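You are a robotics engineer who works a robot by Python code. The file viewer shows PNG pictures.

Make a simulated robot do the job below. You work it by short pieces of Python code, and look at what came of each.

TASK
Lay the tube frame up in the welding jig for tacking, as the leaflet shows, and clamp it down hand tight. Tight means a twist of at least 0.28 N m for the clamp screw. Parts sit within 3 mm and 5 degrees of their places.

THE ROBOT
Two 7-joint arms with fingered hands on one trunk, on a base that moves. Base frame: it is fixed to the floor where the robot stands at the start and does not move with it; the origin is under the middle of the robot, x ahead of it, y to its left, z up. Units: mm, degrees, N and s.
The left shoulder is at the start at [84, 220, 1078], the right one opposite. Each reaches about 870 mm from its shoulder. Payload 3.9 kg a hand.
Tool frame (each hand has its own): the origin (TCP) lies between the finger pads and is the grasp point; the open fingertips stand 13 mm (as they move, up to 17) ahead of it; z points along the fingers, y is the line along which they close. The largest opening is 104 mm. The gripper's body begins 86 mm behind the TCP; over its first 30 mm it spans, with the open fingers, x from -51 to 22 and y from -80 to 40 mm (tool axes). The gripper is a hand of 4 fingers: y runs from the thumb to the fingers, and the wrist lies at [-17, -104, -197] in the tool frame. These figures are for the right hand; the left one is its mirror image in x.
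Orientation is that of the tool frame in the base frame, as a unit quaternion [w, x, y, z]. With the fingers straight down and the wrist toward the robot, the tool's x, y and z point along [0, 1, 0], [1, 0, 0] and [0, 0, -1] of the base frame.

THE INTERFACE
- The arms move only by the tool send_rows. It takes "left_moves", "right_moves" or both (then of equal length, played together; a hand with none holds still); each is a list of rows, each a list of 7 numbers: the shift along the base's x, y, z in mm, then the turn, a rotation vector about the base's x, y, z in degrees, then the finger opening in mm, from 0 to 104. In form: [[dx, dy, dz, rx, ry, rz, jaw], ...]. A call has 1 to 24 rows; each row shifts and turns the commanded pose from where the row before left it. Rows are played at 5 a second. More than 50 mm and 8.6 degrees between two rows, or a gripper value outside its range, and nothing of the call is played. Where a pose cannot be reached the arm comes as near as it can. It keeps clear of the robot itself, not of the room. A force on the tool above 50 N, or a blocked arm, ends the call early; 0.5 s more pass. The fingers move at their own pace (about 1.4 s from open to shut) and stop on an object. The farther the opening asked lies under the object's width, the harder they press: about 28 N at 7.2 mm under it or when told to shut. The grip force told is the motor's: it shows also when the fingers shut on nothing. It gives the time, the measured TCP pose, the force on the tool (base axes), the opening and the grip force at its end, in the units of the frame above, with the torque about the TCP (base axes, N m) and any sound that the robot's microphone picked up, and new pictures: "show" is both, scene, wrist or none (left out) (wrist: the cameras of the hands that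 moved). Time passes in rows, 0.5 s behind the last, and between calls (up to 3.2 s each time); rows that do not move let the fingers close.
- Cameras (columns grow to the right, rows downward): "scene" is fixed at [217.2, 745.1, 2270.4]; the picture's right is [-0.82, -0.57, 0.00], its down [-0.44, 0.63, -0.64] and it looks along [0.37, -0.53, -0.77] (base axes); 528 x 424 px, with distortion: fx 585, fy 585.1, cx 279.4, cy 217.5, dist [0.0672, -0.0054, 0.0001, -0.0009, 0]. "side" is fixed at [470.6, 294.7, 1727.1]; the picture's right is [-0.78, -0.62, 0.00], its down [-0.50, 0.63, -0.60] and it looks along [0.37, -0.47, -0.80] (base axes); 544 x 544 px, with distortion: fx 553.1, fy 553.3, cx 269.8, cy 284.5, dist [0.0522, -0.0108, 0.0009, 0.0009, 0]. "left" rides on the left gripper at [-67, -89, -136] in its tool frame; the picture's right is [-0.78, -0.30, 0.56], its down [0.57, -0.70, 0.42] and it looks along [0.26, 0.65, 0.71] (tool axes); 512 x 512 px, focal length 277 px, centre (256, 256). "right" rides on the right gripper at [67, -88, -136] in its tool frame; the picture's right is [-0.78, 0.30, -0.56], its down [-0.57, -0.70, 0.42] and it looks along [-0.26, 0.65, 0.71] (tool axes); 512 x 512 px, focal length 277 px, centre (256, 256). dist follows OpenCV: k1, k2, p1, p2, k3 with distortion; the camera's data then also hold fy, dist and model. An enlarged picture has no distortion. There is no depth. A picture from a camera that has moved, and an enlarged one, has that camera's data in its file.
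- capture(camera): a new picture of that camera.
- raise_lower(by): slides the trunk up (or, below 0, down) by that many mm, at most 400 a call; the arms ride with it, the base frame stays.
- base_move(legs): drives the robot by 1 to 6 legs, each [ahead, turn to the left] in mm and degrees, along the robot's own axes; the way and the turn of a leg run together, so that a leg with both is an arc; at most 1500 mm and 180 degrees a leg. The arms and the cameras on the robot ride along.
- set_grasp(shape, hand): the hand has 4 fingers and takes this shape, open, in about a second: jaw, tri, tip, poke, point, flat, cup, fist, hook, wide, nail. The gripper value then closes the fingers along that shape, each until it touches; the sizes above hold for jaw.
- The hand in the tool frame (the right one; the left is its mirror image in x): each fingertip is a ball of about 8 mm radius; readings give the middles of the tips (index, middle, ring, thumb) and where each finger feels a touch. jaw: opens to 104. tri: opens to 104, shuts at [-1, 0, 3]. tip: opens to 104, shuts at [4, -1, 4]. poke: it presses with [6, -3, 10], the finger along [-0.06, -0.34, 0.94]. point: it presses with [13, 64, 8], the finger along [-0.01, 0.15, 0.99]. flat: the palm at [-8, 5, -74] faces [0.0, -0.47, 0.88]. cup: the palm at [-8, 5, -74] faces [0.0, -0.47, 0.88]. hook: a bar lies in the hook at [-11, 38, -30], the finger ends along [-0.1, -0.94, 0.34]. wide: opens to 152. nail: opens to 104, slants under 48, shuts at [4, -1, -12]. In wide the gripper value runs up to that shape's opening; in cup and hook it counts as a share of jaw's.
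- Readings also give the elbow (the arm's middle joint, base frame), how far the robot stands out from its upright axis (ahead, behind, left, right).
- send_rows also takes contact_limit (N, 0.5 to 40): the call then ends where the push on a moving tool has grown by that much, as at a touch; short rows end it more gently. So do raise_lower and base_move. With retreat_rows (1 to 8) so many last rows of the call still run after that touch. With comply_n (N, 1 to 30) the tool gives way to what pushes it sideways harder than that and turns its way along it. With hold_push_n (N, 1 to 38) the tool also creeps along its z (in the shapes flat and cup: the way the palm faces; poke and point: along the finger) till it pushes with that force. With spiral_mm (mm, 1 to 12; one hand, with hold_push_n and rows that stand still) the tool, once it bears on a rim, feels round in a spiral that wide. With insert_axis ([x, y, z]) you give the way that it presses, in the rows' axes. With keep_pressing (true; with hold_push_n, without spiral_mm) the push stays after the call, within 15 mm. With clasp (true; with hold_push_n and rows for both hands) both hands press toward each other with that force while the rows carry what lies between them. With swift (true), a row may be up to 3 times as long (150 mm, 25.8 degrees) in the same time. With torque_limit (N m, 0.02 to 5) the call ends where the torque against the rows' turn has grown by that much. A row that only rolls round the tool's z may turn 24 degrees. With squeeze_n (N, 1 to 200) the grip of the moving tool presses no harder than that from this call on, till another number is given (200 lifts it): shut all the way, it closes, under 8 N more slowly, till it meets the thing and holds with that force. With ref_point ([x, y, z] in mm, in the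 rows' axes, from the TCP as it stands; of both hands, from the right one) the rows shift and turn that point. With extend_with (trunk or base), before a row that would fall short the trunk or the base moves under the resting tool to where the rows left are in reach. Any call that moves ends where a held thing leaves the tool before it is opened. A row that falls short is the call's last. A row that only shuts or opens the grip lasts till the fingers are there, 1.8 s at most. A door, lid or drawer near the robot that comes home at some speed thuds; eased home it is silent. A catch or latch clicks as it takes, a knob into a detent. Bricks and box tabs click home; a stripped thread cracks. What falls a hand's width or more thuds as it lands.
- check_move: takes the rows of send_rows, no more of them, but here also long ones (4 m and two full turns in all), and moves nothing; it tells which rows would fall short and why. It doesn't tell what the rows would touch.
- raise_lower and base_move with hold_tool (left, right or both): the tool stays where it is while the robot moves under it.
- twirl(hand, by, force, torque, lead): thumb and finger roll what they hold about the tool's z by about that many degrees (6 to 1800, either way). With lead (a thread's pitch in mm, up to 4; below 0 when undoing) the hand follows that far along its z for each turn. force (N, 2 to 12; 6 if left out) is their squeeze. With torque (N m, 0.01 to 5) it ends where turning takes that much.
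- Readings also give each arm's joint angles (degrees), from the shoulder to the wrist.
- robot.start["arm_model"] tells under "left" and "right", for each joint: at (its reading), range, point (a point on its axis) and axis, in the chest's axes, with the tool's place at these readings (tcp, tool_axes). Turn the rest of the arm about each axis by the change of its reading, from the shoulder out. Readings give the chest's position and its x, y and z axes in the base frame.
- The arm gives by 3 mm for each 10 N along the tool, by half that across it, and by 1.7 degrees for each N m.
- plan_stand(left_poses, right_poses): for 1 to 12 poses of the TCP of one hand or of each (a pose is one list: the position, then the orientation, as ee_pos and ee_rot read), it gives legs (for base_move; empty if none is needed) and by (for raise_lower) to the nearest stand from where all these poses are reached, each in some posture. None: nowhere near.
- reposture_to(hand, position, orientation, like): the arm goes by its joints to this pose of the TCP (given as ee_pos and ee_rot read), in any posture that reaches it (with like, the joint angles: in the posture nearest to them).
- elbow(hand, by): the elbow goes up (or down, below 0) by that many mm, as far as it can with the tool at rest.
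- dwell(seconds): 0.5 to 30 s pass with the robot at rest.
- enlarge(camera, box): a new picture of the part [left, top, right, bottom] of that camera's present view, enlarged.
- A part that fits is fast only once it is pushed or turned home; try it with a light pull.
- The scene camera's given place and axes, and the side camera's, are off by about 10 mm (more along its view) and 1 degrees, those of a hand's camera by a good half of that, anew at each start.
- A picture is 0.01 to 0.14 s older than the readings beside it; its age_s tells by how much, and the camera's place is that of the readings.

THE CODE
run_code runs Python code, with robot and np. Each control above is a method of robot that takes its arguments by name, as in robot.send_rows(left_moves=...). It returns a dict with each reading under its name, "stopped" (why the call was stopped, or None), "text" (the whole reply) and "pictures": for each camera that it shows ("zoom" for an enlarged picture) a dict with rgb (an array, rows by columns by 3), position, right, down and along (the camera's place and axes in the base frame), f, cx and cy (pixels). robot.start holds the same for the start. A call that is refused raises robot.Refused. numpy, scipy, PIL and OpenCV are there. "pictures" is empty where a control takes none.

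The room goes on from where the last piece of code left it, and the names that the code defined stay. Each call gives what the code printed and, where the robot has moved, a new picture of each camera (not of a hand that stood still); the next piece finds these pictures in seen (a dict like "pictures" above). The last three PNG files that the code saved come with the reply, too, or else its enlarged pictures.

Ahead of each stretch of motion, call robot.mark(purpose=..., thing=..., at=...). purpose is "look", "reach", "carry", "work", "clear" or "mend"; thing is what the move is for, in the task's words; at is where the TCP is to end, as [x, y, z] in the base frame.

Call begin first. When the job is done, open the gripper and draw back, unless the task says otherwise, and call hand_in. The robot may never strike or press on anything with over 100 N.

Request:
begin()

```text
The code runs in /workdir/runs/start0.
time_s: 0.0
left_ee_pos: [553.5, 250.1, 1049.9]
left_ee_rot: [0.0, 0.707, 0.707, 0.0]
left_ft_force: [-0.4, -0.2, 0.0]
left_wrist_torque: [-0.01, 0.03, 0.01]
left_finger_gap: 103.7
left_grasp_force: 0.1
left_shape: jaw
left_fingertips: [[-12.5, 59.2, 2.7], [11.2, 60.6, 4.2], [35.0, 60.3, 0.3], [0.0, -59.8, 1.4]]
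left_joint angles: [44.8, 57.6, -9.5, 122.4, 58.2, -107.0, 44.7]
left_elbow: [264.1, 436.5, 997.9]
right_ee_pos: [568.6, -212.3, 1112.0]
right_ee_rot: [0.0, 0.707, 0.707, 0.0]
right_ft_force: [0.4, 0.5, -0.3]
right_wrist_torque: [0.02, 0.01, -0.02]
right_finger_gap: 103.5
right_grasp_force: 0.2
right_shape: jaw
right_fingertips: [[12.3, 58.8, 2.7], [-10.7, 59.3, 3.9], [-35.1, 59.4, 0.1], [-0.1, -59.6, 0.9]]
right_joint angles: [72.0, 70.4, -28.2, 94.6, -106.7, 97.2, -146.5]
right_elbow: [272.7, -441.4, 1120.6]
trunk travel left (down, up): [-525.0, 415.0]
robot x, y, heading: [2.7, 0.3, -0.1]
stands out: [646.0, 235.0, 518.0, 518.0]
chest position: [0.5, 0.1, 1071.3]
chest axes: [[1.0, 0.0, -0.0002], [0.0, 1.0, 0.0], [0.0002, 0.0, 1.0]]
at 0 s; pictures: scene, right, left, side
```

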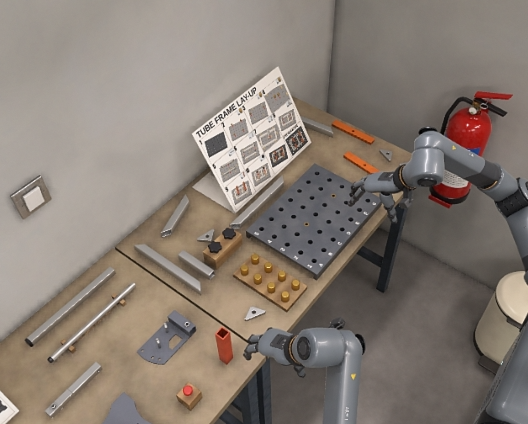

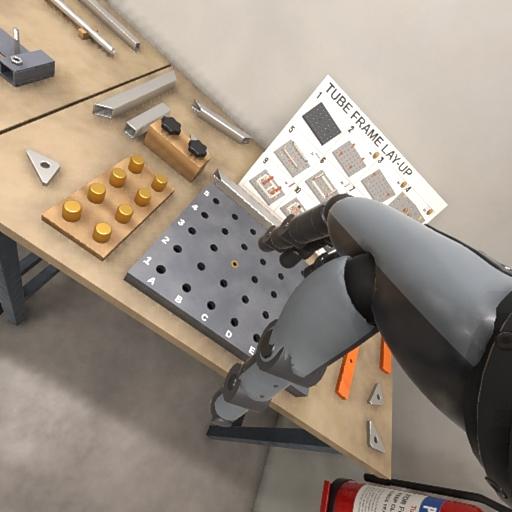

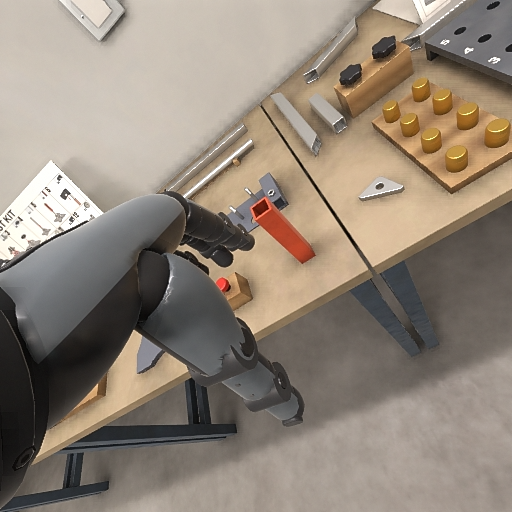

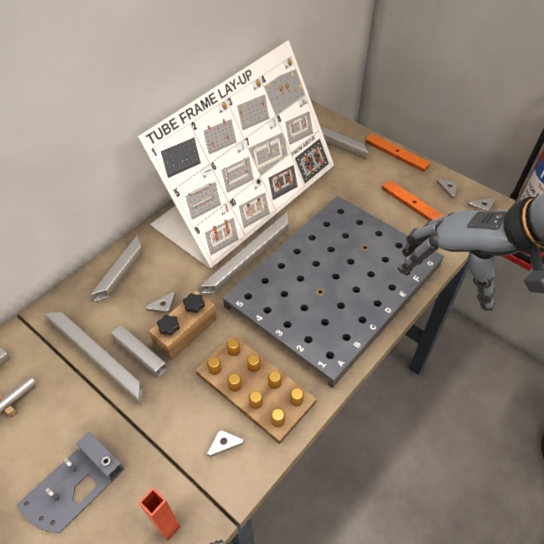

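```python
from PIL import Image
import cv2, json
def save(p,name):
    Image.fromarray(p['rgb']).save(name)
r=robot.enlarge(camera='side',box=[135,35,345,270])
p=r['pictures']['zoom']; print({k:(v if k!='rgb' else v.shape) for k,v in p.items()})
save(p,'z1.png')
print(robot.start.keys())
print(robot.start['arm_model'])
```

```text
{'position': array([ 470.6,  294.7, 1727.1]), 'right': array([-0.7837, -0.6211,  0.    ]), 'down': array([-0.4988,  0.6294, -0.5959]), 'along': array([ 0.3701, -0.467 , -0.8031]), 'f': 1293.0, 'cx': 341.3, 'cy': 577.8, 'age_s': 0.027, 'rgb': (544, 544, 3)}
dict_keys(['stopped', 'text', 'time_s', 'left_ee_pos', 'left_ee_rot', 'left_ft_force', 'left_wrist_torque', 'left_finger_gap', 'left_grasp_force', 'left_shape', 'left_fingertips', 'left_joint angles', 'left_elbow', 'right_ee_pos', 'right_ee_rot', 'right_ft_force', 'right_wrist_torque', 'right_finger_gap', 'right_grasp_force', 'right_shape', 'right_fingertips', 'right_joint angles', 'right_elbow', 'trunk travel left (down, up)', 'robot x, y, heading', 'stands out', 'chest position', 'chest axes', 'pictures', 'arm_model'])
{'left': {'at': [44.77, 57.58, -9.47, 122.43, 58.17, -106.99, 44.69], 'range': [[-66.0, 170.0], [-23.0, 147.0], [-147.0, 147.0], [2.0, 144.0], [-164.0, 164.0], [-115.0, 115.0], [-172.0, 172.0]], 'point': [[69.8, 153.5, 0.1], [84.3, 221.3, 5.8], [130.8, 288.8, -22.4], [262.5, 437.5, -71.7], [328.4, 378.8, -0.9], [447.9, 266.5, 174.0], [481.0, 266.5, 130.1]], 'axis': [[0.0001, -0.9553, -0.2955], [0.7098, -0.2081, 0.673], [-0.5365, -0.7788, 0.325], [0.3335, -0.5494, -0.7661], [-0.3666, 0.6731, -0.6423], [-0.5621, -0.7104, -0.4236], [-0.6019, 0.0001, 0.7986]], 'slides': [False, False, False, False, False, False, False], 'tcp': [552.4, 249.8, -22.6], 'tool_axes': [[0.0006, 1.0, 0.0004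], [1.0, -0.0006, 0.0001], [0.0001, 0.0004, -1.0]]}, 'right': {'at': [72.03, 70.44, -28.23, 94.56, -106.66, 97.23, -146.54], 'range': [[-66.0, 170.0], [-23.0, 147.0], [-147.0, 147.0], [2.0, 144.0], [-164.0, 164.0], [-115.0, 115.0], [-172.0, 172.0]], 'point': [[69.8, -153.5, 0.1], [89.3, -218.9, 13.7], [138.7, -290.0, 18.9], [272.7, -441.6, 49.2], [354.9, -405.1, 117.7], [463.4, -227.0, 236.1], [496.5, -226.9, 192.1]], 'axis': [[-0.0001, -0.9553, 0.2955], [-0.3084, -0.2811, -0.9088], [0.5691, -0.82, 0.0605], [-0.5257, -0.3063, 0.7936], [0.585, 0.5471, 0.5987], [-0.4409, 0.8341, -0.3315], [0.6017, 0.0006, -0.7988]], 'slides': [False, False, False, False, False, False, False], 'tcp': [567.8, -210.0, 39.5], 'tool_axes': [[-0.0006, 1.0, 0.0003], [1.0, 0.0006, -0.0002], [-0.0002, 0.0003, -1.0]]}}
at 0 s; pictures: z1.png
```

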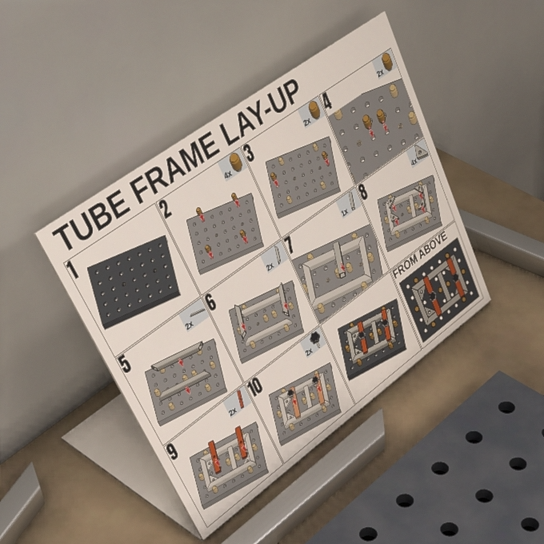

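```python
def zoom(cam,box):
    return robot.enlarge(camera=cam,box=[int(b) for b in box])['pictures']['zoom']
def ray(p,u,v):
    d=p['along']+p['right']*(u-p['cx'])/p['f']+p['down']*(v-p['cy'])/p.get('fy',p['f'])
    return d/np.linalg.norm(d)
def proj(p,P):
    P=np.asarray(P,float)-p['position']
    z=P@p['along']
    return np.stack([p['cx']+p['f']*(P@p['right'])/z, p['cy']+p.get('fy',p['f'])*(P@p['down'])/z],-1)
def mosaic(cam,box,t=90,step=80):
    # an undistorted hi-res picture
    tiles=[]
    for y in range(box[1],box[3],step):
        for x in range(box[0],box[2],step):
            tiles.append(zoom(cam,[x,y,x+t,y+t]))
    return tiles
tl=mosaic('side',[135,35,345,270])
for t in tl: print(t['f'],t['cx'],t['cy'],t['rgb'].shape)
```

```text
3360.1 814.4 1504.2 (544, 544, 3)
3356.9 331.3 1504.1 (544, 544, 3)
3360.1 -151.1 1504.2 (544, 544, 3)
3353.8 814.9 1023.7 (544, 544, 3)
3344.5 331.2 1022.1 (544, 544, 3)
3350.7 -151.6 1023.0 (544, 544, 3)
3347.6 814.4 540.9 (544, 544, 3)
3344.5 331.2 540.6 (544, 544, 3)
3347.6 -152.0 540.9 (544, 544, 3)
at 0 s; pictures: 009_zoom.png, 010_zoom.png, 011_zoom.png
```

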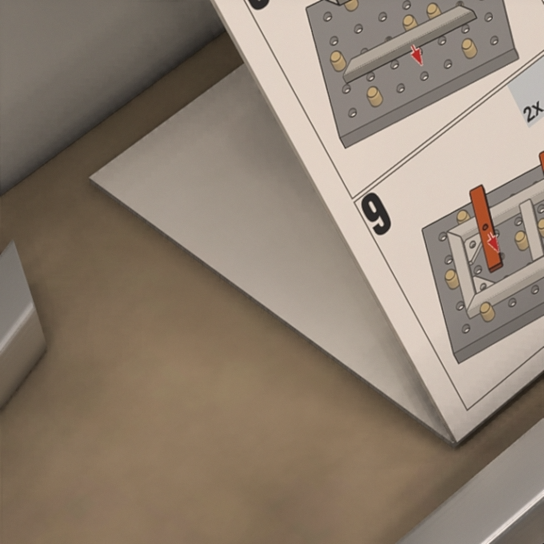

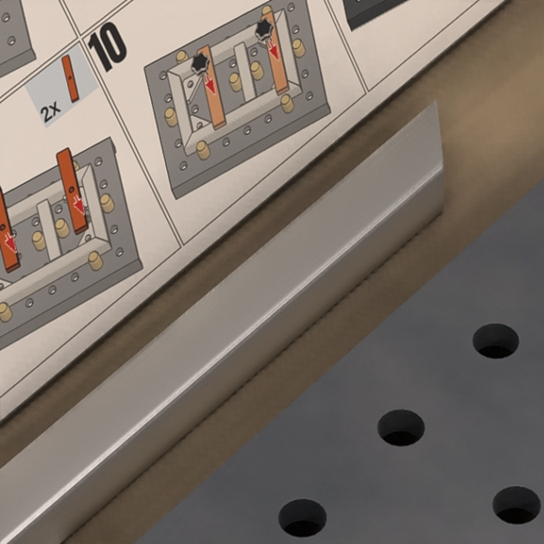

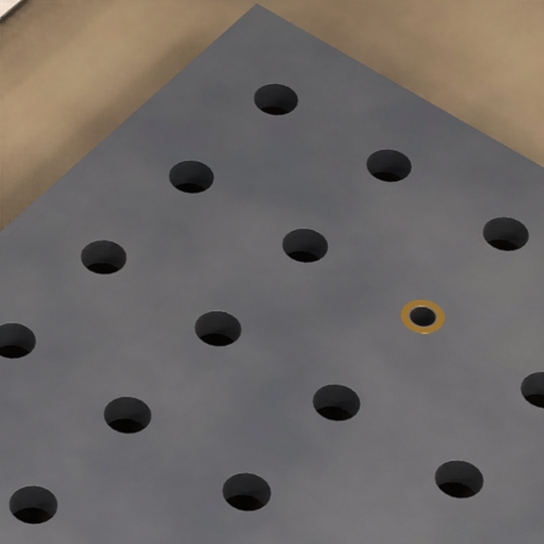

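```python
z1=p
def render(tiles,dirs):
    # dirs: HxWx2 normalized cam coordinates
    out=np.zeros(dirs.shape[:2]+(3,),np.float32); w=np.zeros(dirs.shape[:2],np.float32)
    for t in tiles:
        u=(t['cx']+t['f']*dirs[...,0]).astype(np.float32); v=(t['cy']+t['f']*dirs[...,1]).astype(np.float32)
        H,W=t['rgb'].shape[:2]
        ww=np.clip(np.minimum(np.minimum(u,W-1-u),np.minimum(v,H-1-v)),0,30)
        im=cv2.remap(t['rgb'],u,v,cv2.INTER_CUBIC)
        out+=im*ww[...,None]; w+=ww
    return (out/np.maximum(w,1e-6)[...,None]).clip(0,255).astype(np.uint8)
c=np.array([[35,234],[386,12],[491,302],[204,538]],float)
cn=(c-[z1['cx'],z1['cy']])/z1['f']
W,H=2000,1600
Hm=cv2.getPerspectiveTransform(np.float32([[0,0],[W,0],[W,H],[0,H]]),np.float32(cn))
g=np.stack(np.meshgrid(np.arange(W),np.arange(H)),-1).astype(np.float64)
dn=cv2.perspectiveTransform(g.reshape(-1,1,2),Hm).reshape(H,W,2)
leaf=render(tl,dn)
Image.fromarray(leaf[150:700,:]).save('l1.png')
Image.fromarray(leaf[630:1150,:]).save('l2.png')
Image.fromarray(leaf[1080:,:]).save('l3.png')
```

```text
at 0 s; pictures: l1.png, l2.png, l3.png
```

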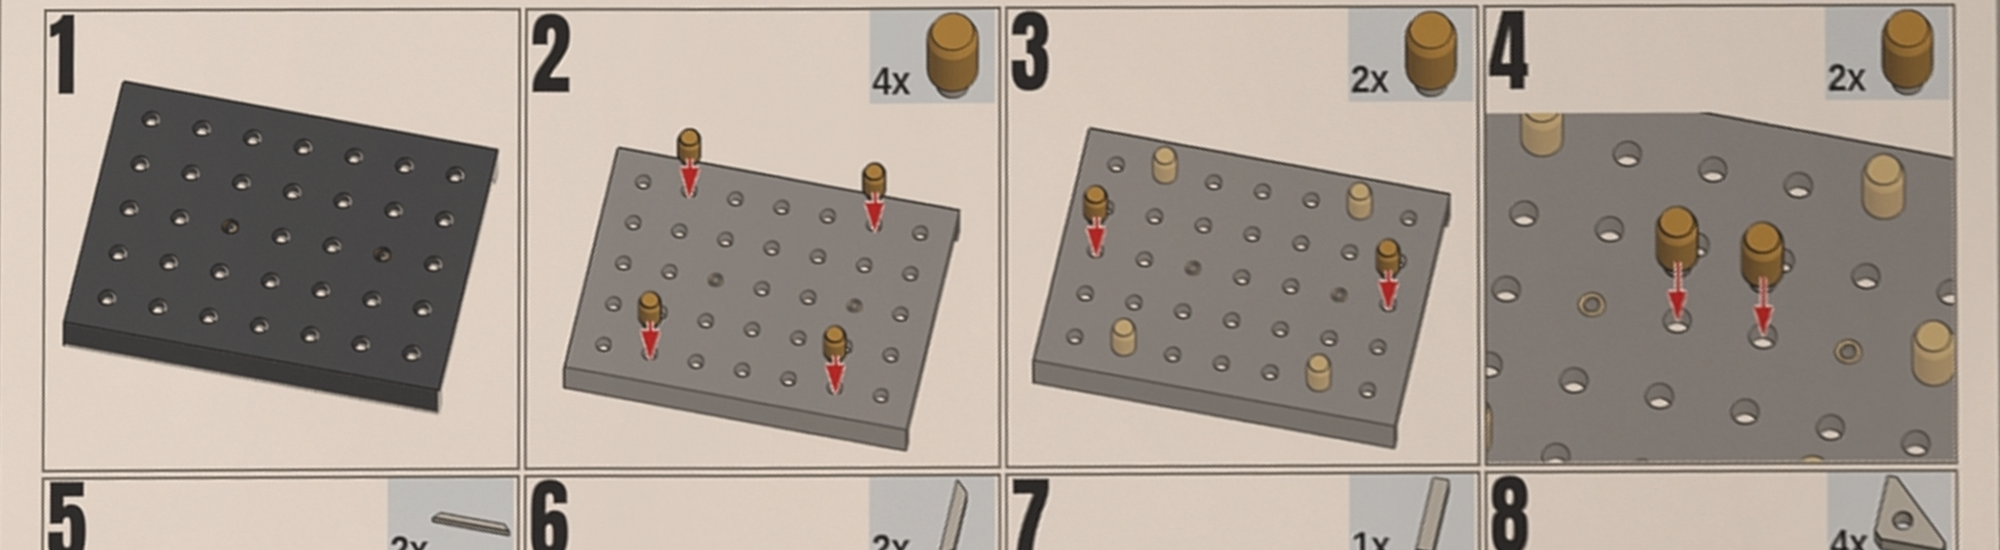

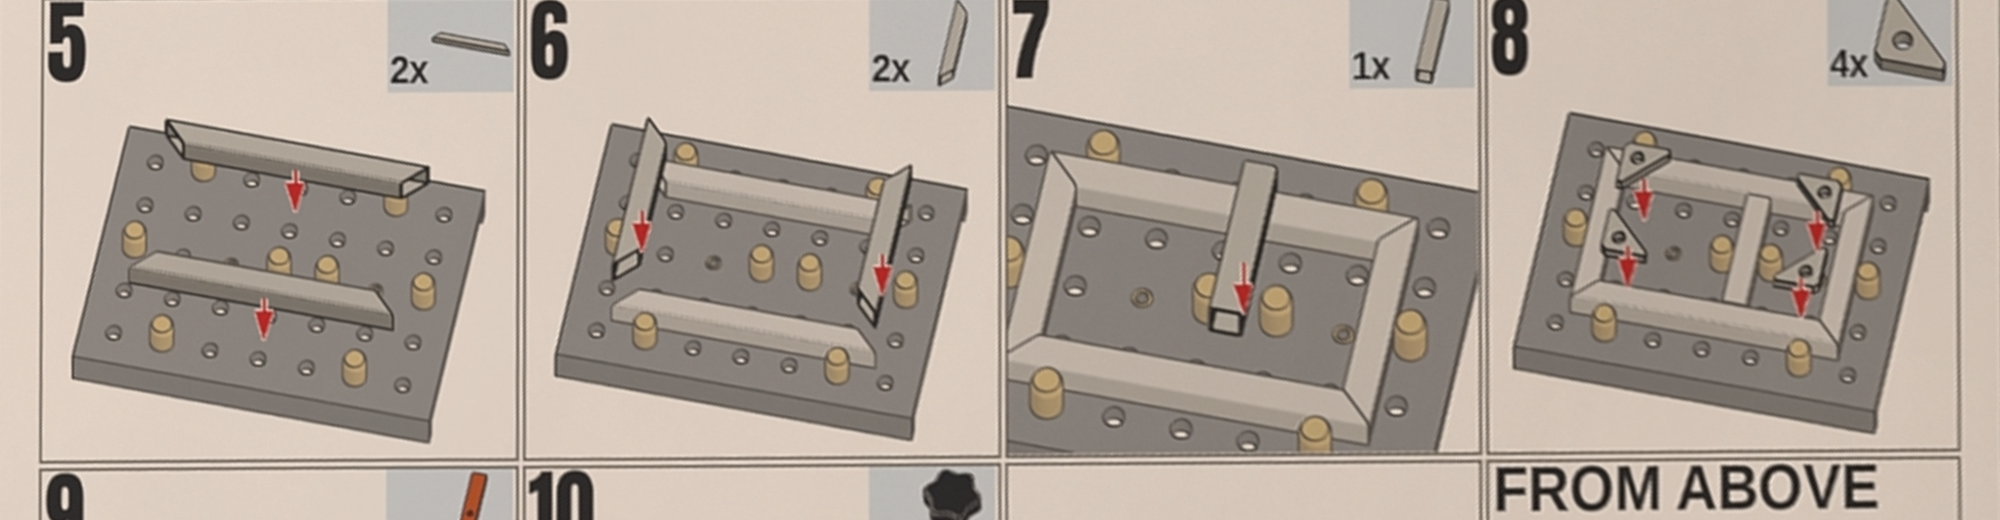

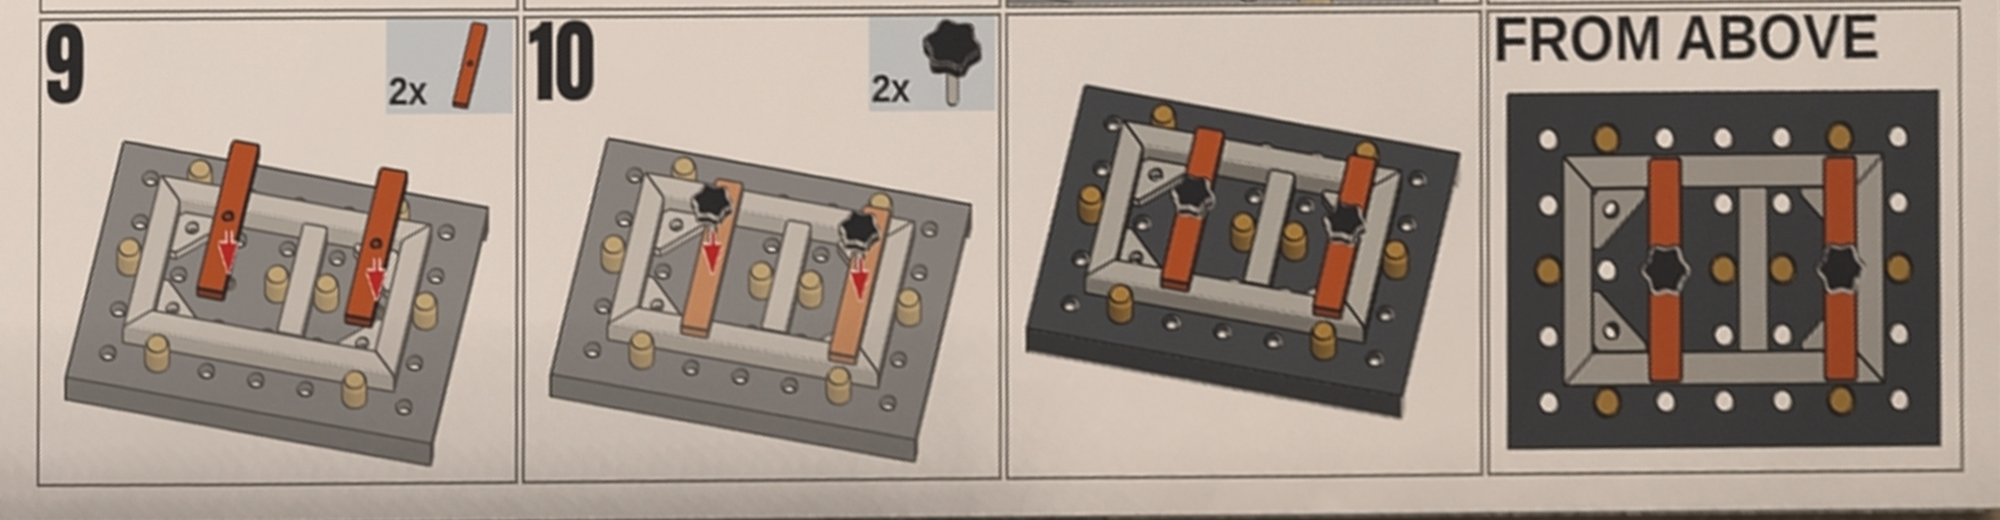

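```python
import time
t0=time.time()
Image.fromarray(cv2.resize(leaf[1150:1560,1490:1970],None,fx=2.5,fy=2.5,interpolation=cv2.INTER_CUBIC)).save('above.png')
def big(cam,box,t=90,step=80,scale=6):
    base=robot.capture(camera=cam)['pictures'][cam]
    Hh,Ww=base['rgb'].shape[:2]
    tiles=[]
    ys=list(range(box[1],box[3]-t,step))+[box[3]-t]; xs=list(range(box[0],box[2]-t,step))+[box[2]-t]
    for y in ys:
        for x in xs:
            tiles.append(zoom(cam,[x,y,x+t,y+t]))
    f=base['f']*scale
    cx=(base['cx']-box[0])*scale; cy=(base['cy']-box[1])*scale
    W=int((box[2]-box[0])*scale);H=int((box[3]-box[1])*scale)
    g=np.stack(np.meshgrid((np.arange(W)-cx)/f,(np.arange(H)-cy)/f),-1)
    q={k:base[k] for k in ['position','right','down','along']}
    q.update(f=f,cx=cx,cy=cy,rgb=render(tiles,g))
    return q
S0=big('side',[20,90,544,544])
print(time.time()-t0)
C0=big('scene',[110,90,420,390])
print(time.time()-t0)
Image.fromarray(cv2.resize(S0['rgb'],None,fx=.5,fy=.5,interpolation=cv2.INTER_AREA)).save('S0.png')
Image.fromarray(cv2.resize(C0['rgb'],None,fx=.8,fy=.8,interpolation=cv2.INTER_AREA)).save('C0.png')
```

```text
52.17294883728027
66.79925489425659
at 0 s; pictures: above.png, S0.png, C0.png
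```

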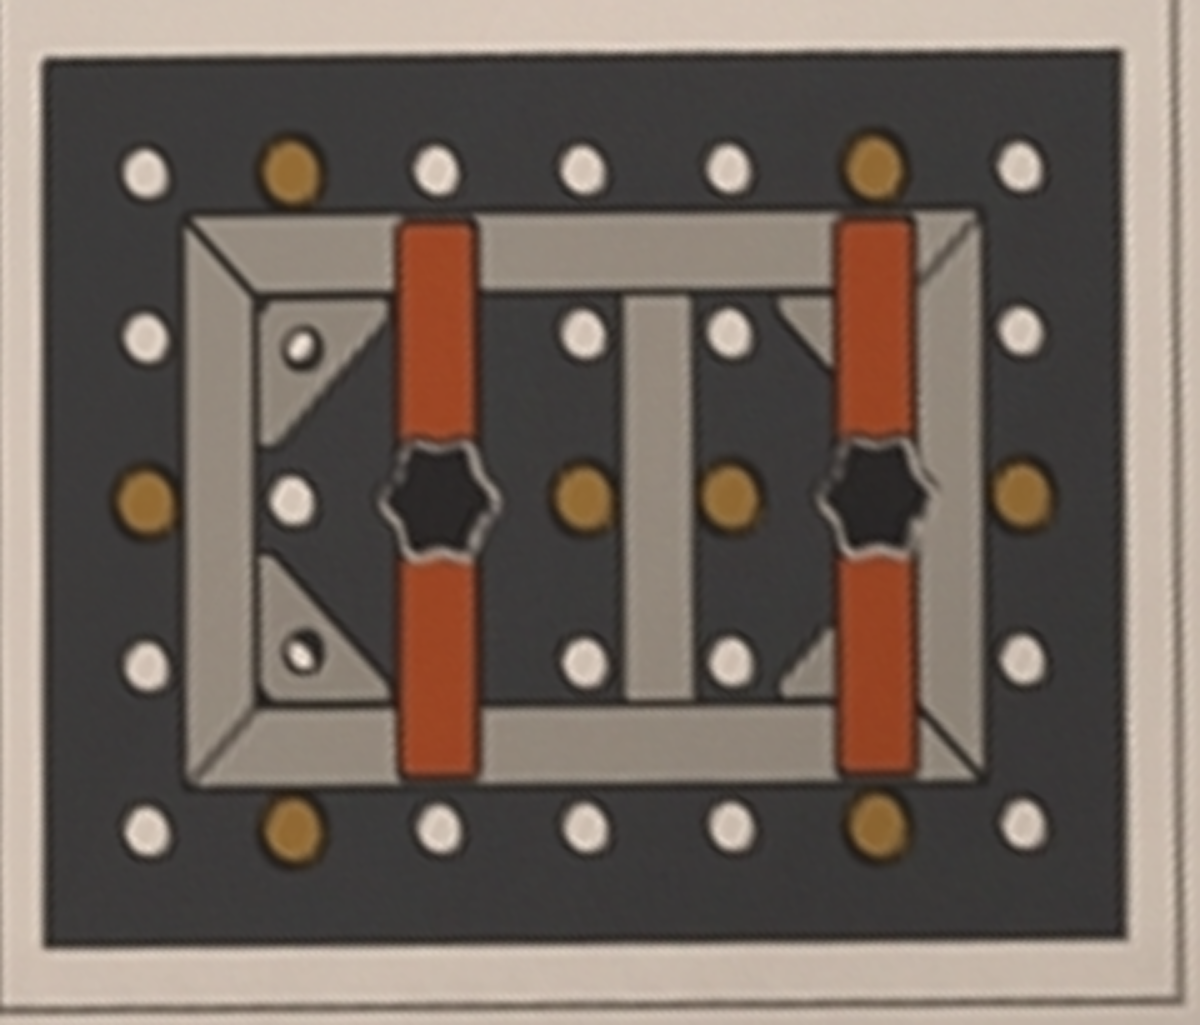

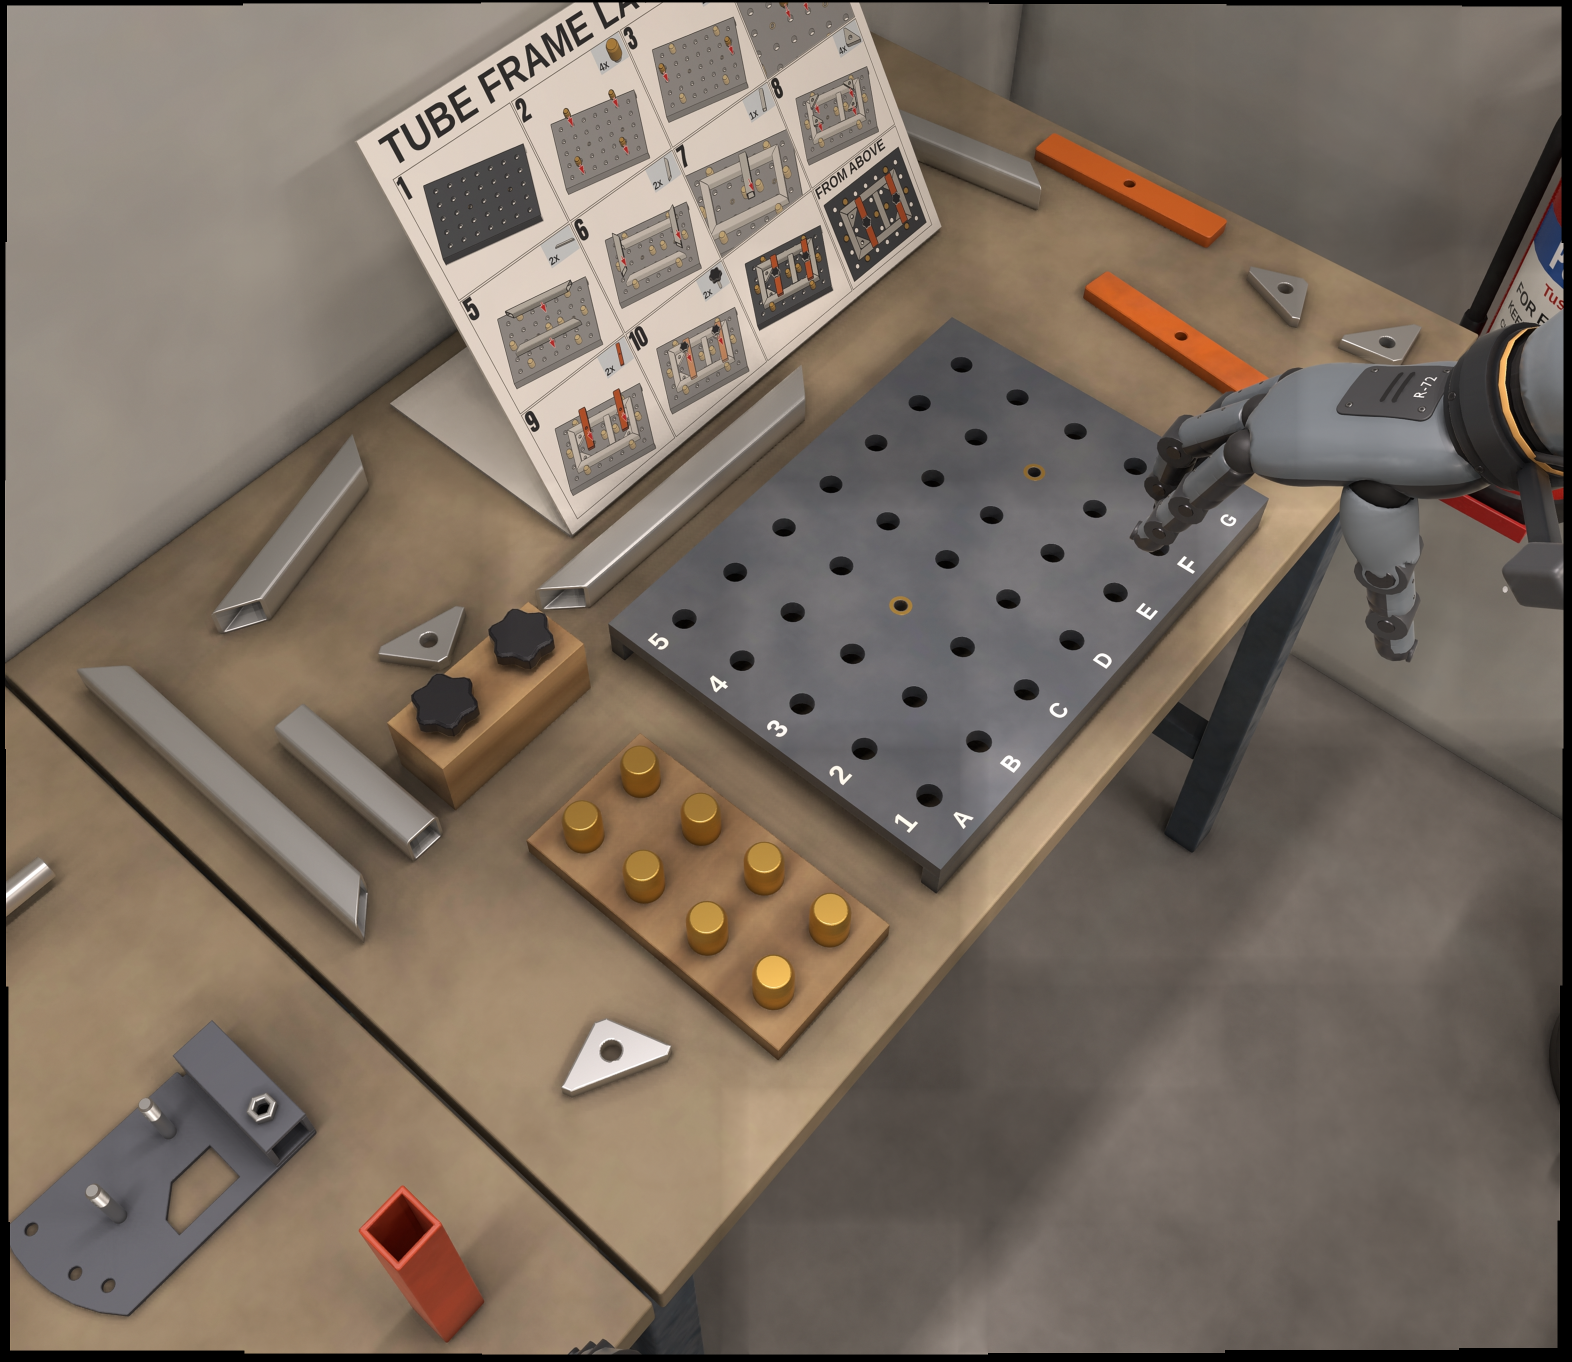

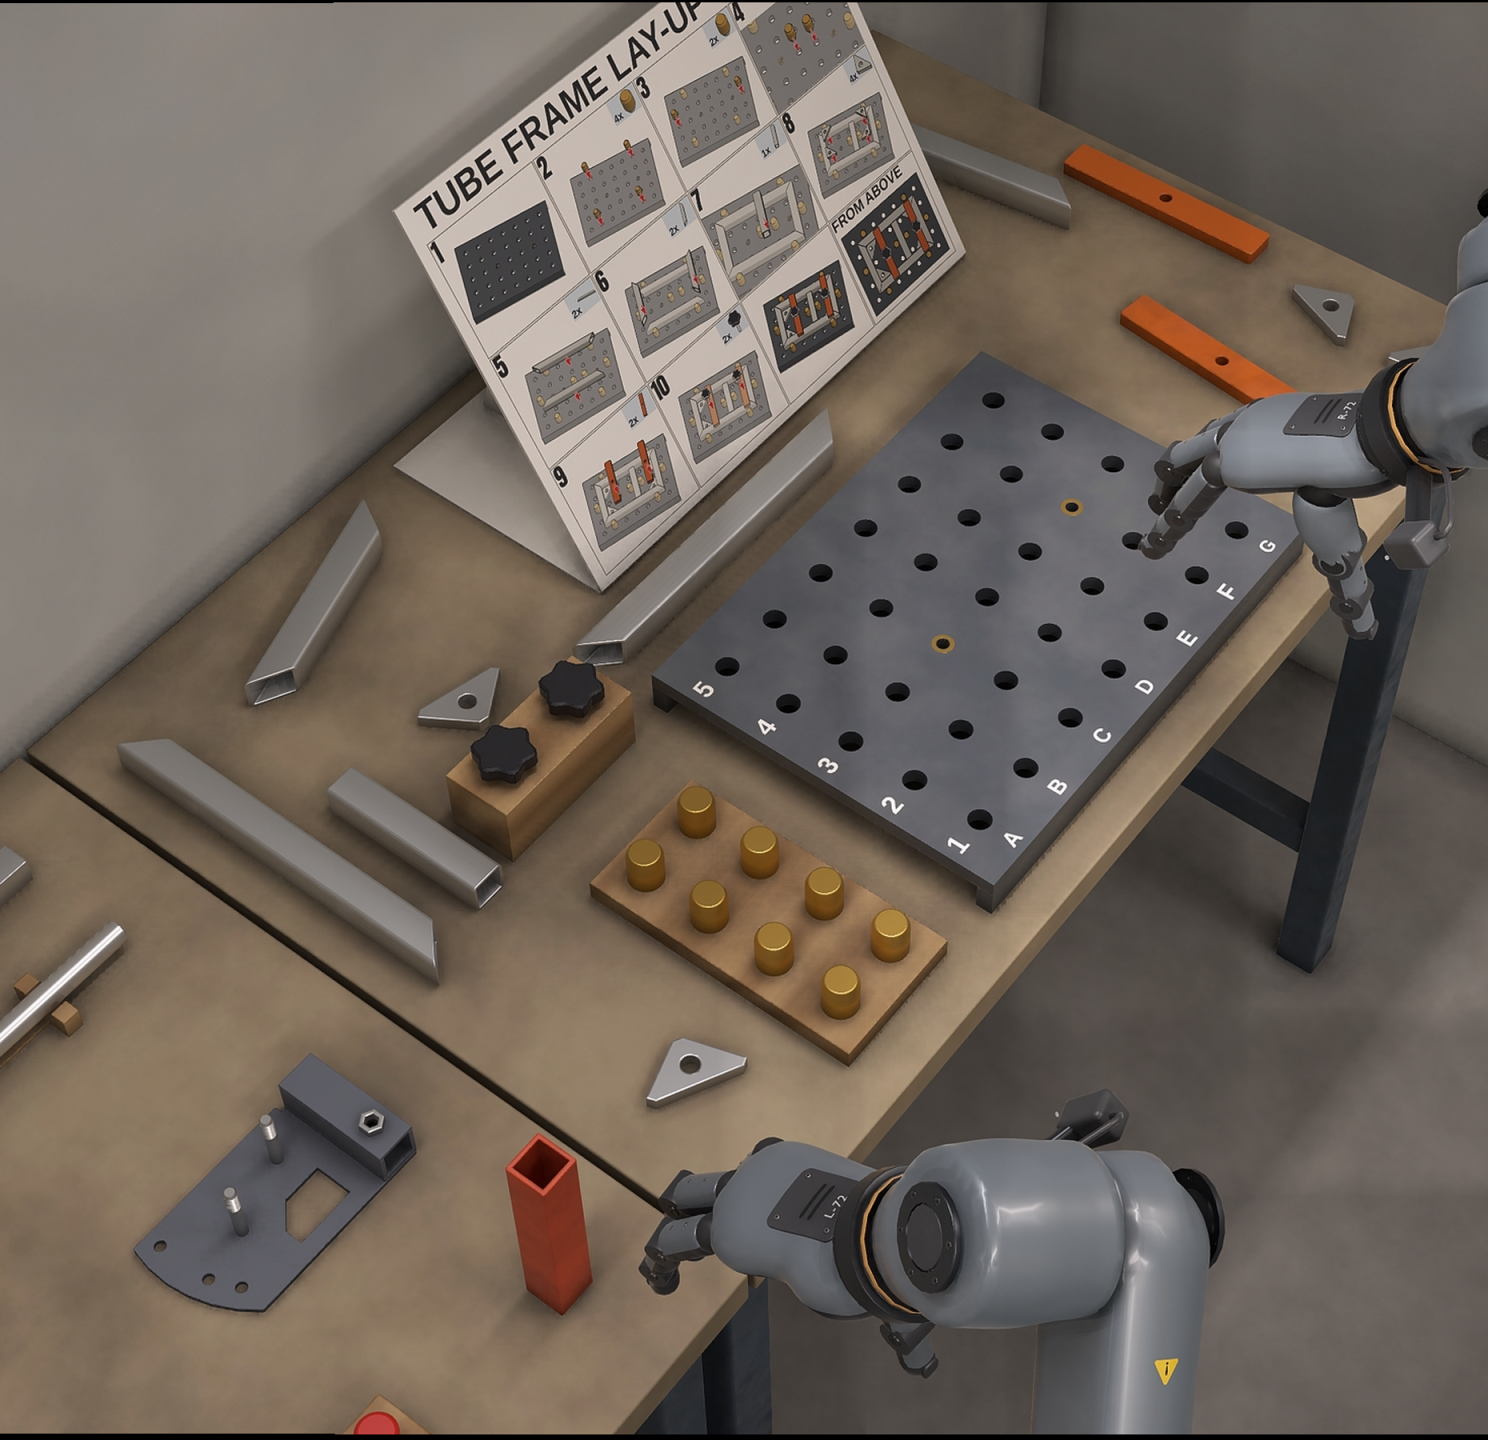

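```python
R0=big('right',[10,50,420,480],t=128,step=116,scale=4)
L0=big('left',[230,0,512,290],t=100,step=92,scale=5)
save(R0,'R0.png');save(L0,'L0.png')
print(R0['rgb'].shape,L0['rgb'].shape)
```

```text
(1720, 1640, 3) (1450, 1410, 3)
at 0 s; pictures: R0.png, L0.png
```

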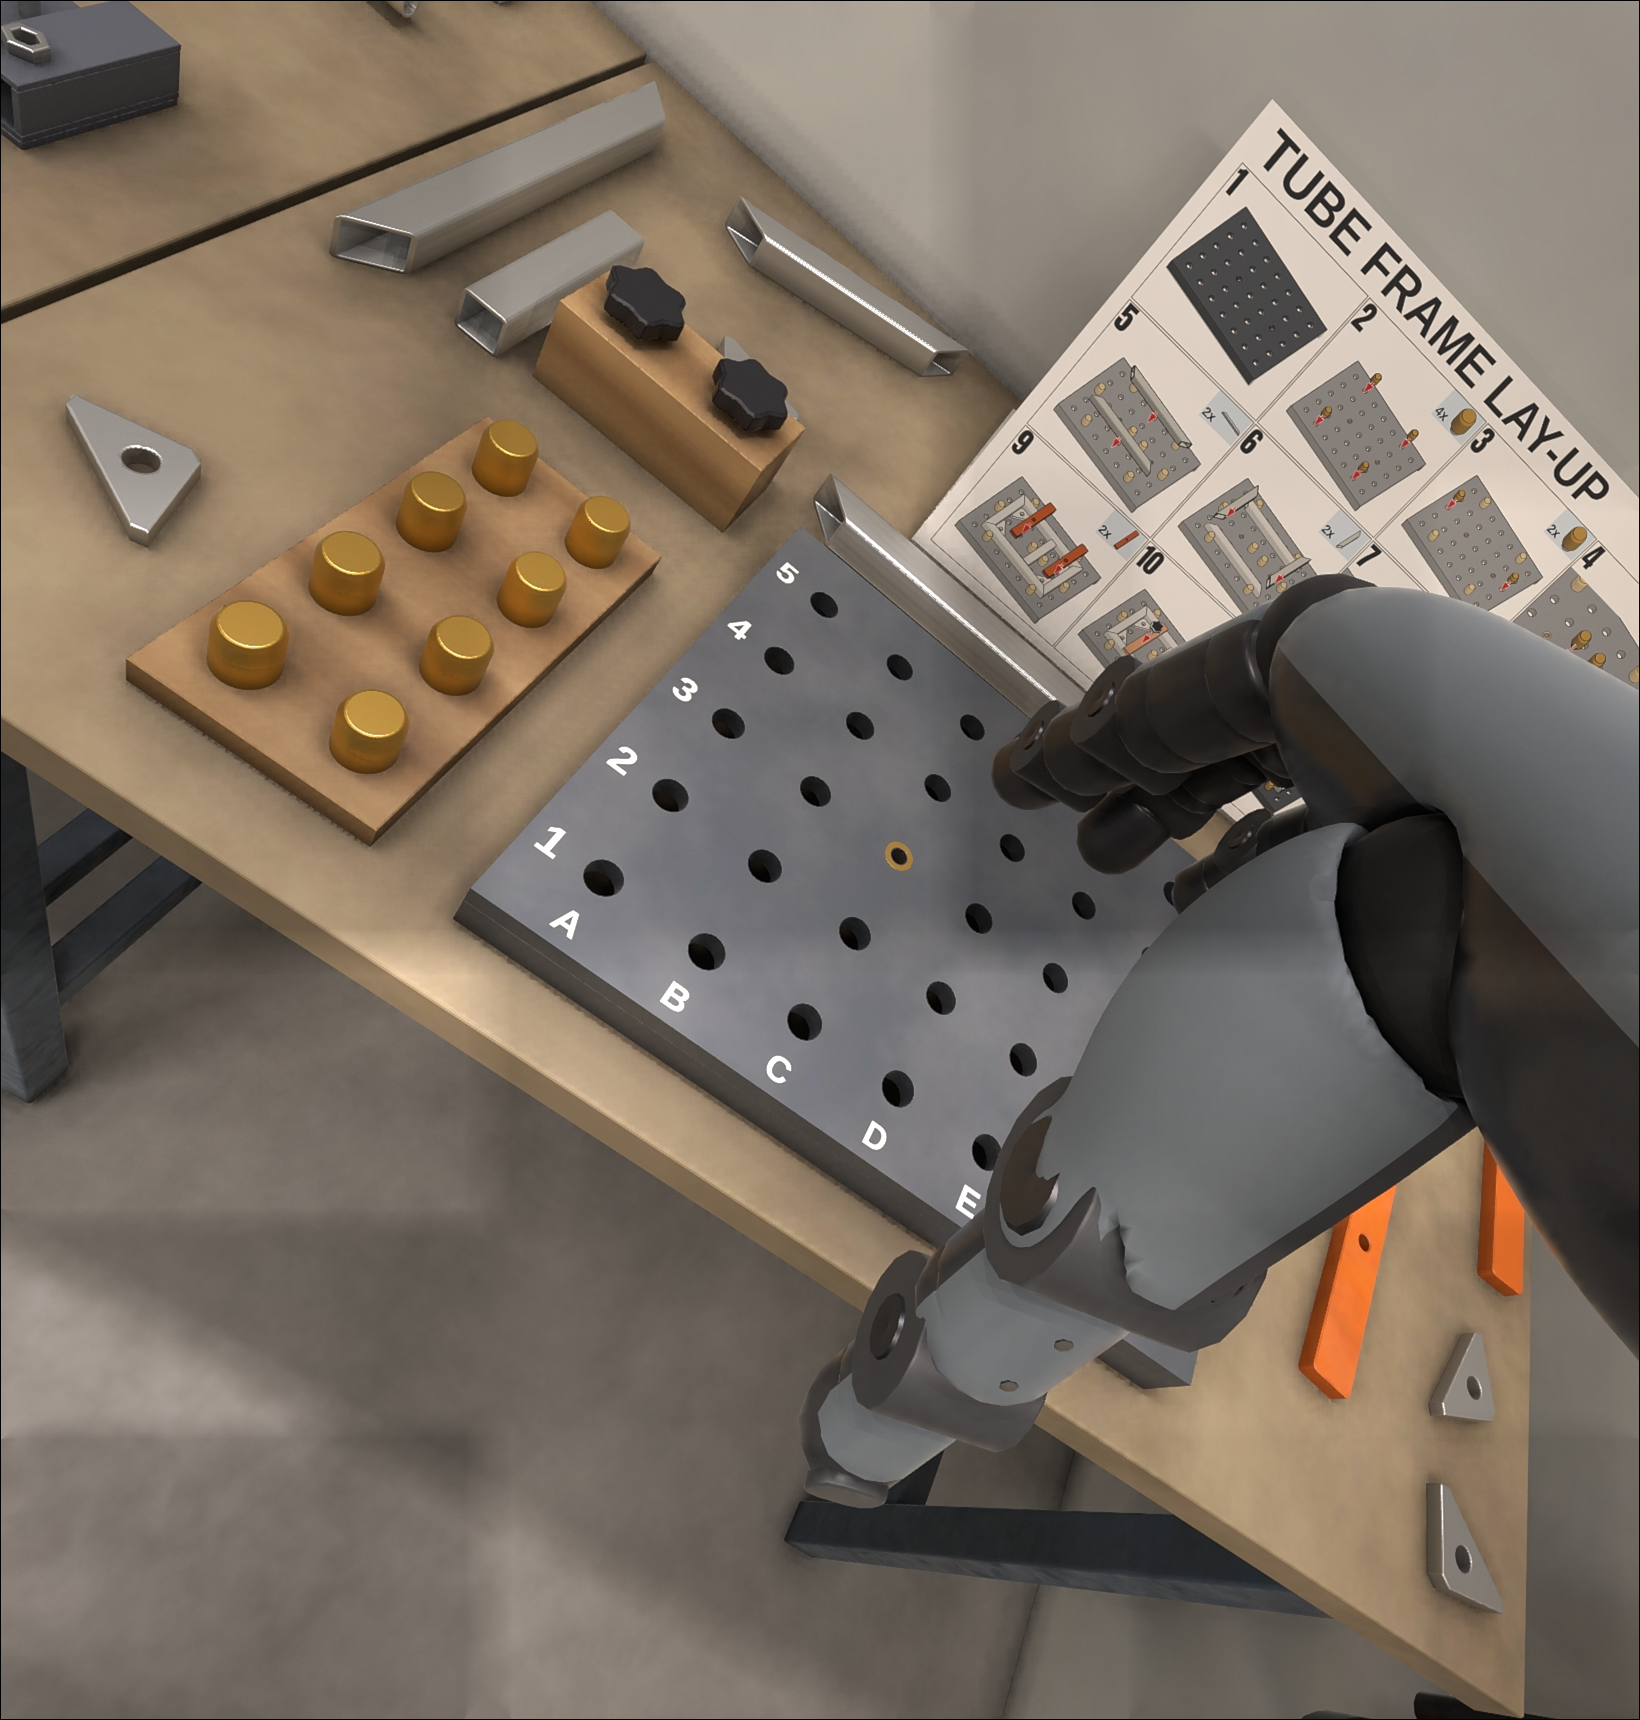

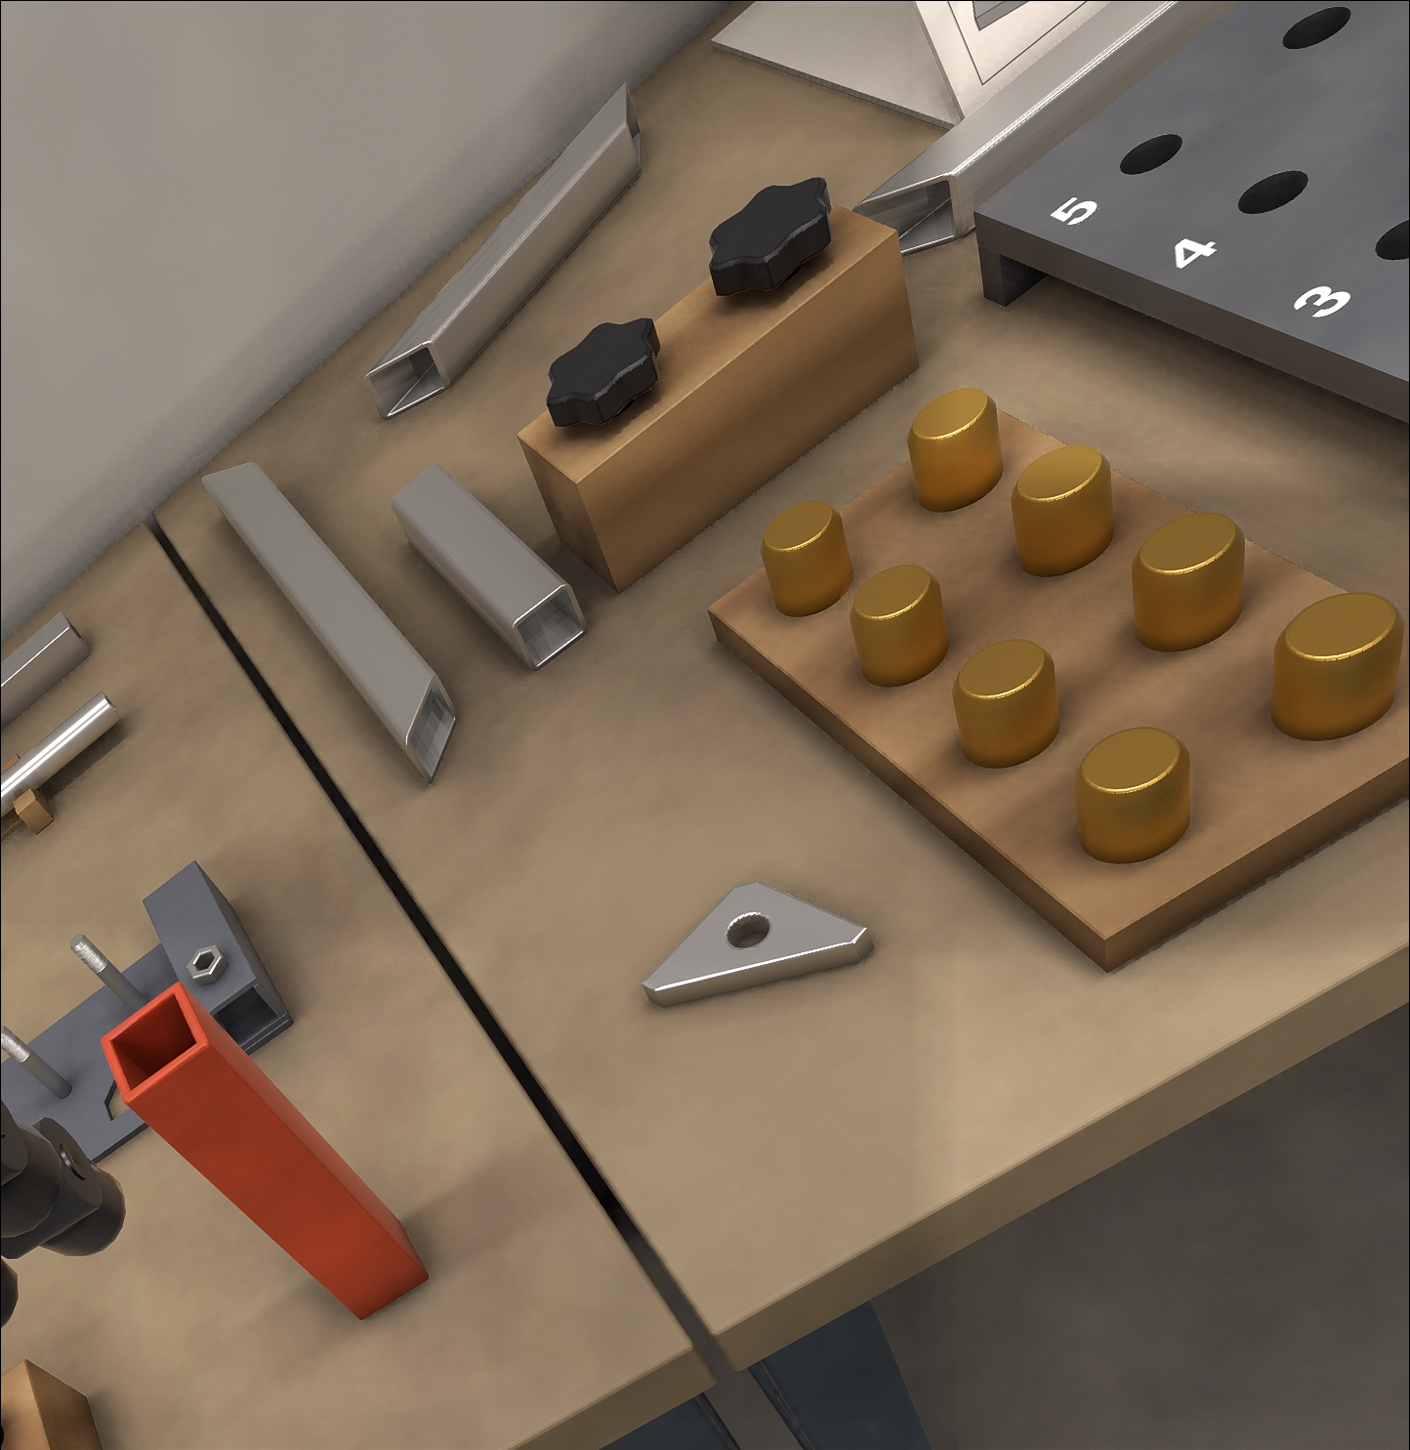

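```python
from scipy.spatial.transform import Rotation as Rot
from scipy.optimize import least_squares
def tri(obs):
    A=np.zeros((3,3));b=np.zeros(3)
    for p,(u,v) in obs:
        d=ray(p,u,v);M=np.eye(3)-np.outer(d,d);A+=M;b+=M@p['position']
    X=np.linalg.solve(A,b)
    return X,[float(np.linalg.norm(np.cross(X-p['position'],ray(p,*uv)))) for p,uv in obs]
def onz(p,uv,z):
    d=ray(p,*uv);return p['position']+d*(z-p['position'][2])/d[2]
print(tri([(S0,(929*2,795*2)),(C0,(980/.8,819/.8)),(R0,(603,878))]))
print(tri([(S0,(684*2,619*2)),(C0,(727/.8,666/.8)),(R0,(824,604)),(L0,(1151,154))]))
print(tri([(S0,(1071*2,640*2)),(C0,(1113/.8,668/.8)),(R0,(897,1088))]))
print(tri([(S0,(961*2,365*2)),(C0,(993/.8,400/.8))]))
def ell(p,uv,r,dark=True,dbg=False):
    # fit ellipse to a dark hole around uv
    u,v=int(round(uv[0])),int(round(uv[1]))
    im=p['rgb']
    if u-r<0 or v-r<0 or u+r>=im.shape[1] or v+r>=im.shape[0]: return None
    g=cv2.cvtColor(im[v-r:v+r+1,u-r:u+r+1],cv2.COLOR_RGB2GRAY).astype(np.float32)
    k=4
    G=cv2.resize(g,None,fx=k,fy=k,interpolation=cv2.INTER_CUBIC)
    bg=np.median(np.r_[g[0],g[-1],g[:,0],g[:,-1]])
    fg=np.percentile(g[r-r//4:r+r//4+1,r-r//4:r+r//4+1],80)
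    th=(bg*0.55+fg*0.45)
    m=(G<th).astype(np.uint8)
    cs,_=cv2.findContours(m,cv2.RETR_EXTERNAL,cv2.CHAIN_APPROX_NONE)
    cs=[c for c in cs if cv2.pointPolygonTest(c,(r*k,r*k),False)>0]
    if not cs or len(cs[0])<20: return None
    c=cs[0]
    if c.min()<=0 or c.max()>=G.shape[0]-1: return None
    (x,y),(a,b),ang=cv2.fitEllipse(c)
    if abs(cv2.contourArea(c)/(np.pi*a*b/4)-1)>0.02: return None
    return np.array([(x+.5)/k-.5+u-r,(y+.5)/k-.5+v-r]),(a/k,b/k)
def gridobs(p,seed,r):
    src=np.float32([[i,j] for (i,j),_ in seed]);dst=np.float32([uv for _,uv in seed])
    Hh,_=cv2.findHomography(src,dst)
    out={}
    for it in range(2):
        out={}
        for i in range(7):
            for j in range(5):
                if (i,j) in [(2,2),(5,2)]: continue
                uv=cv2.perspectiveTransform(np.float32([[[i,j]]]),Hh)[0,0]
                e=ell(p,uv,r)
                if e is not None and np.linalg.norm(e[0]-uv)<r/4: out[(i,j)]=e
        if len(out)>=6:
            Hh,_=cv2.findHomography(np.float32(list(out)),np.float32([e[0] for e in out.values()]))
    return out
gS=gridobs(S0,[((0,0),(1858,1590)),((0,4),(1368,1238)),((3,0),(2142,1280)),((6,4),(1922,730))],40)
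gC=gridobs(C0,[((0,0),(980/.8,819/.8)),((0,4),(727/.8,666/.8)),((3,0),(1113/.8,668/.8)),((6,4),(993/.8,400/.8))],26)
gR=gridobs(R0,[((0,0),(603,878)),((0,4),(824,604)),((3,0),(897,1088)),((3,3),(1012,847))],30)
gL={}
for k,uv in {(0,4):(1151,154),(0,3):(1273,192)}.items():
    gL[k]=ell(L0,uv,45)
print(len(gS),len(gC),len(gR),gL)
```

```text
(array([ 701.40623279, -153.67591747,  851.75562058]), [10.696595541512144, 12.2460335308563, 1.7073242138473708])
(array([ 908.21482306, -166.16991267,  839.14498876]), [13.981586384586734, 10.431612538514864, 1.3619618453369706, 5.568536954952949])
(array([ 691.19114972, -296.67424981,  860.96339132]), [9.750801034661393, 13.088669631329816, 3.8133448614880203])
(array([ 477.71669419,  283.68674713, 1720.8106425 ]), [5.022010536454707, 5.02201053645469])
31 31 21 {(0, 4): (array([1150.67193985,  154.09105301]), (28.027694702148438, 68.4639663696289)), (0, 3): (array([1272.53398514,  192.01390076]), (31.843589782714844, 75.6805419921875))}
at 0 s; pictures: none, as the robot has not moved
```

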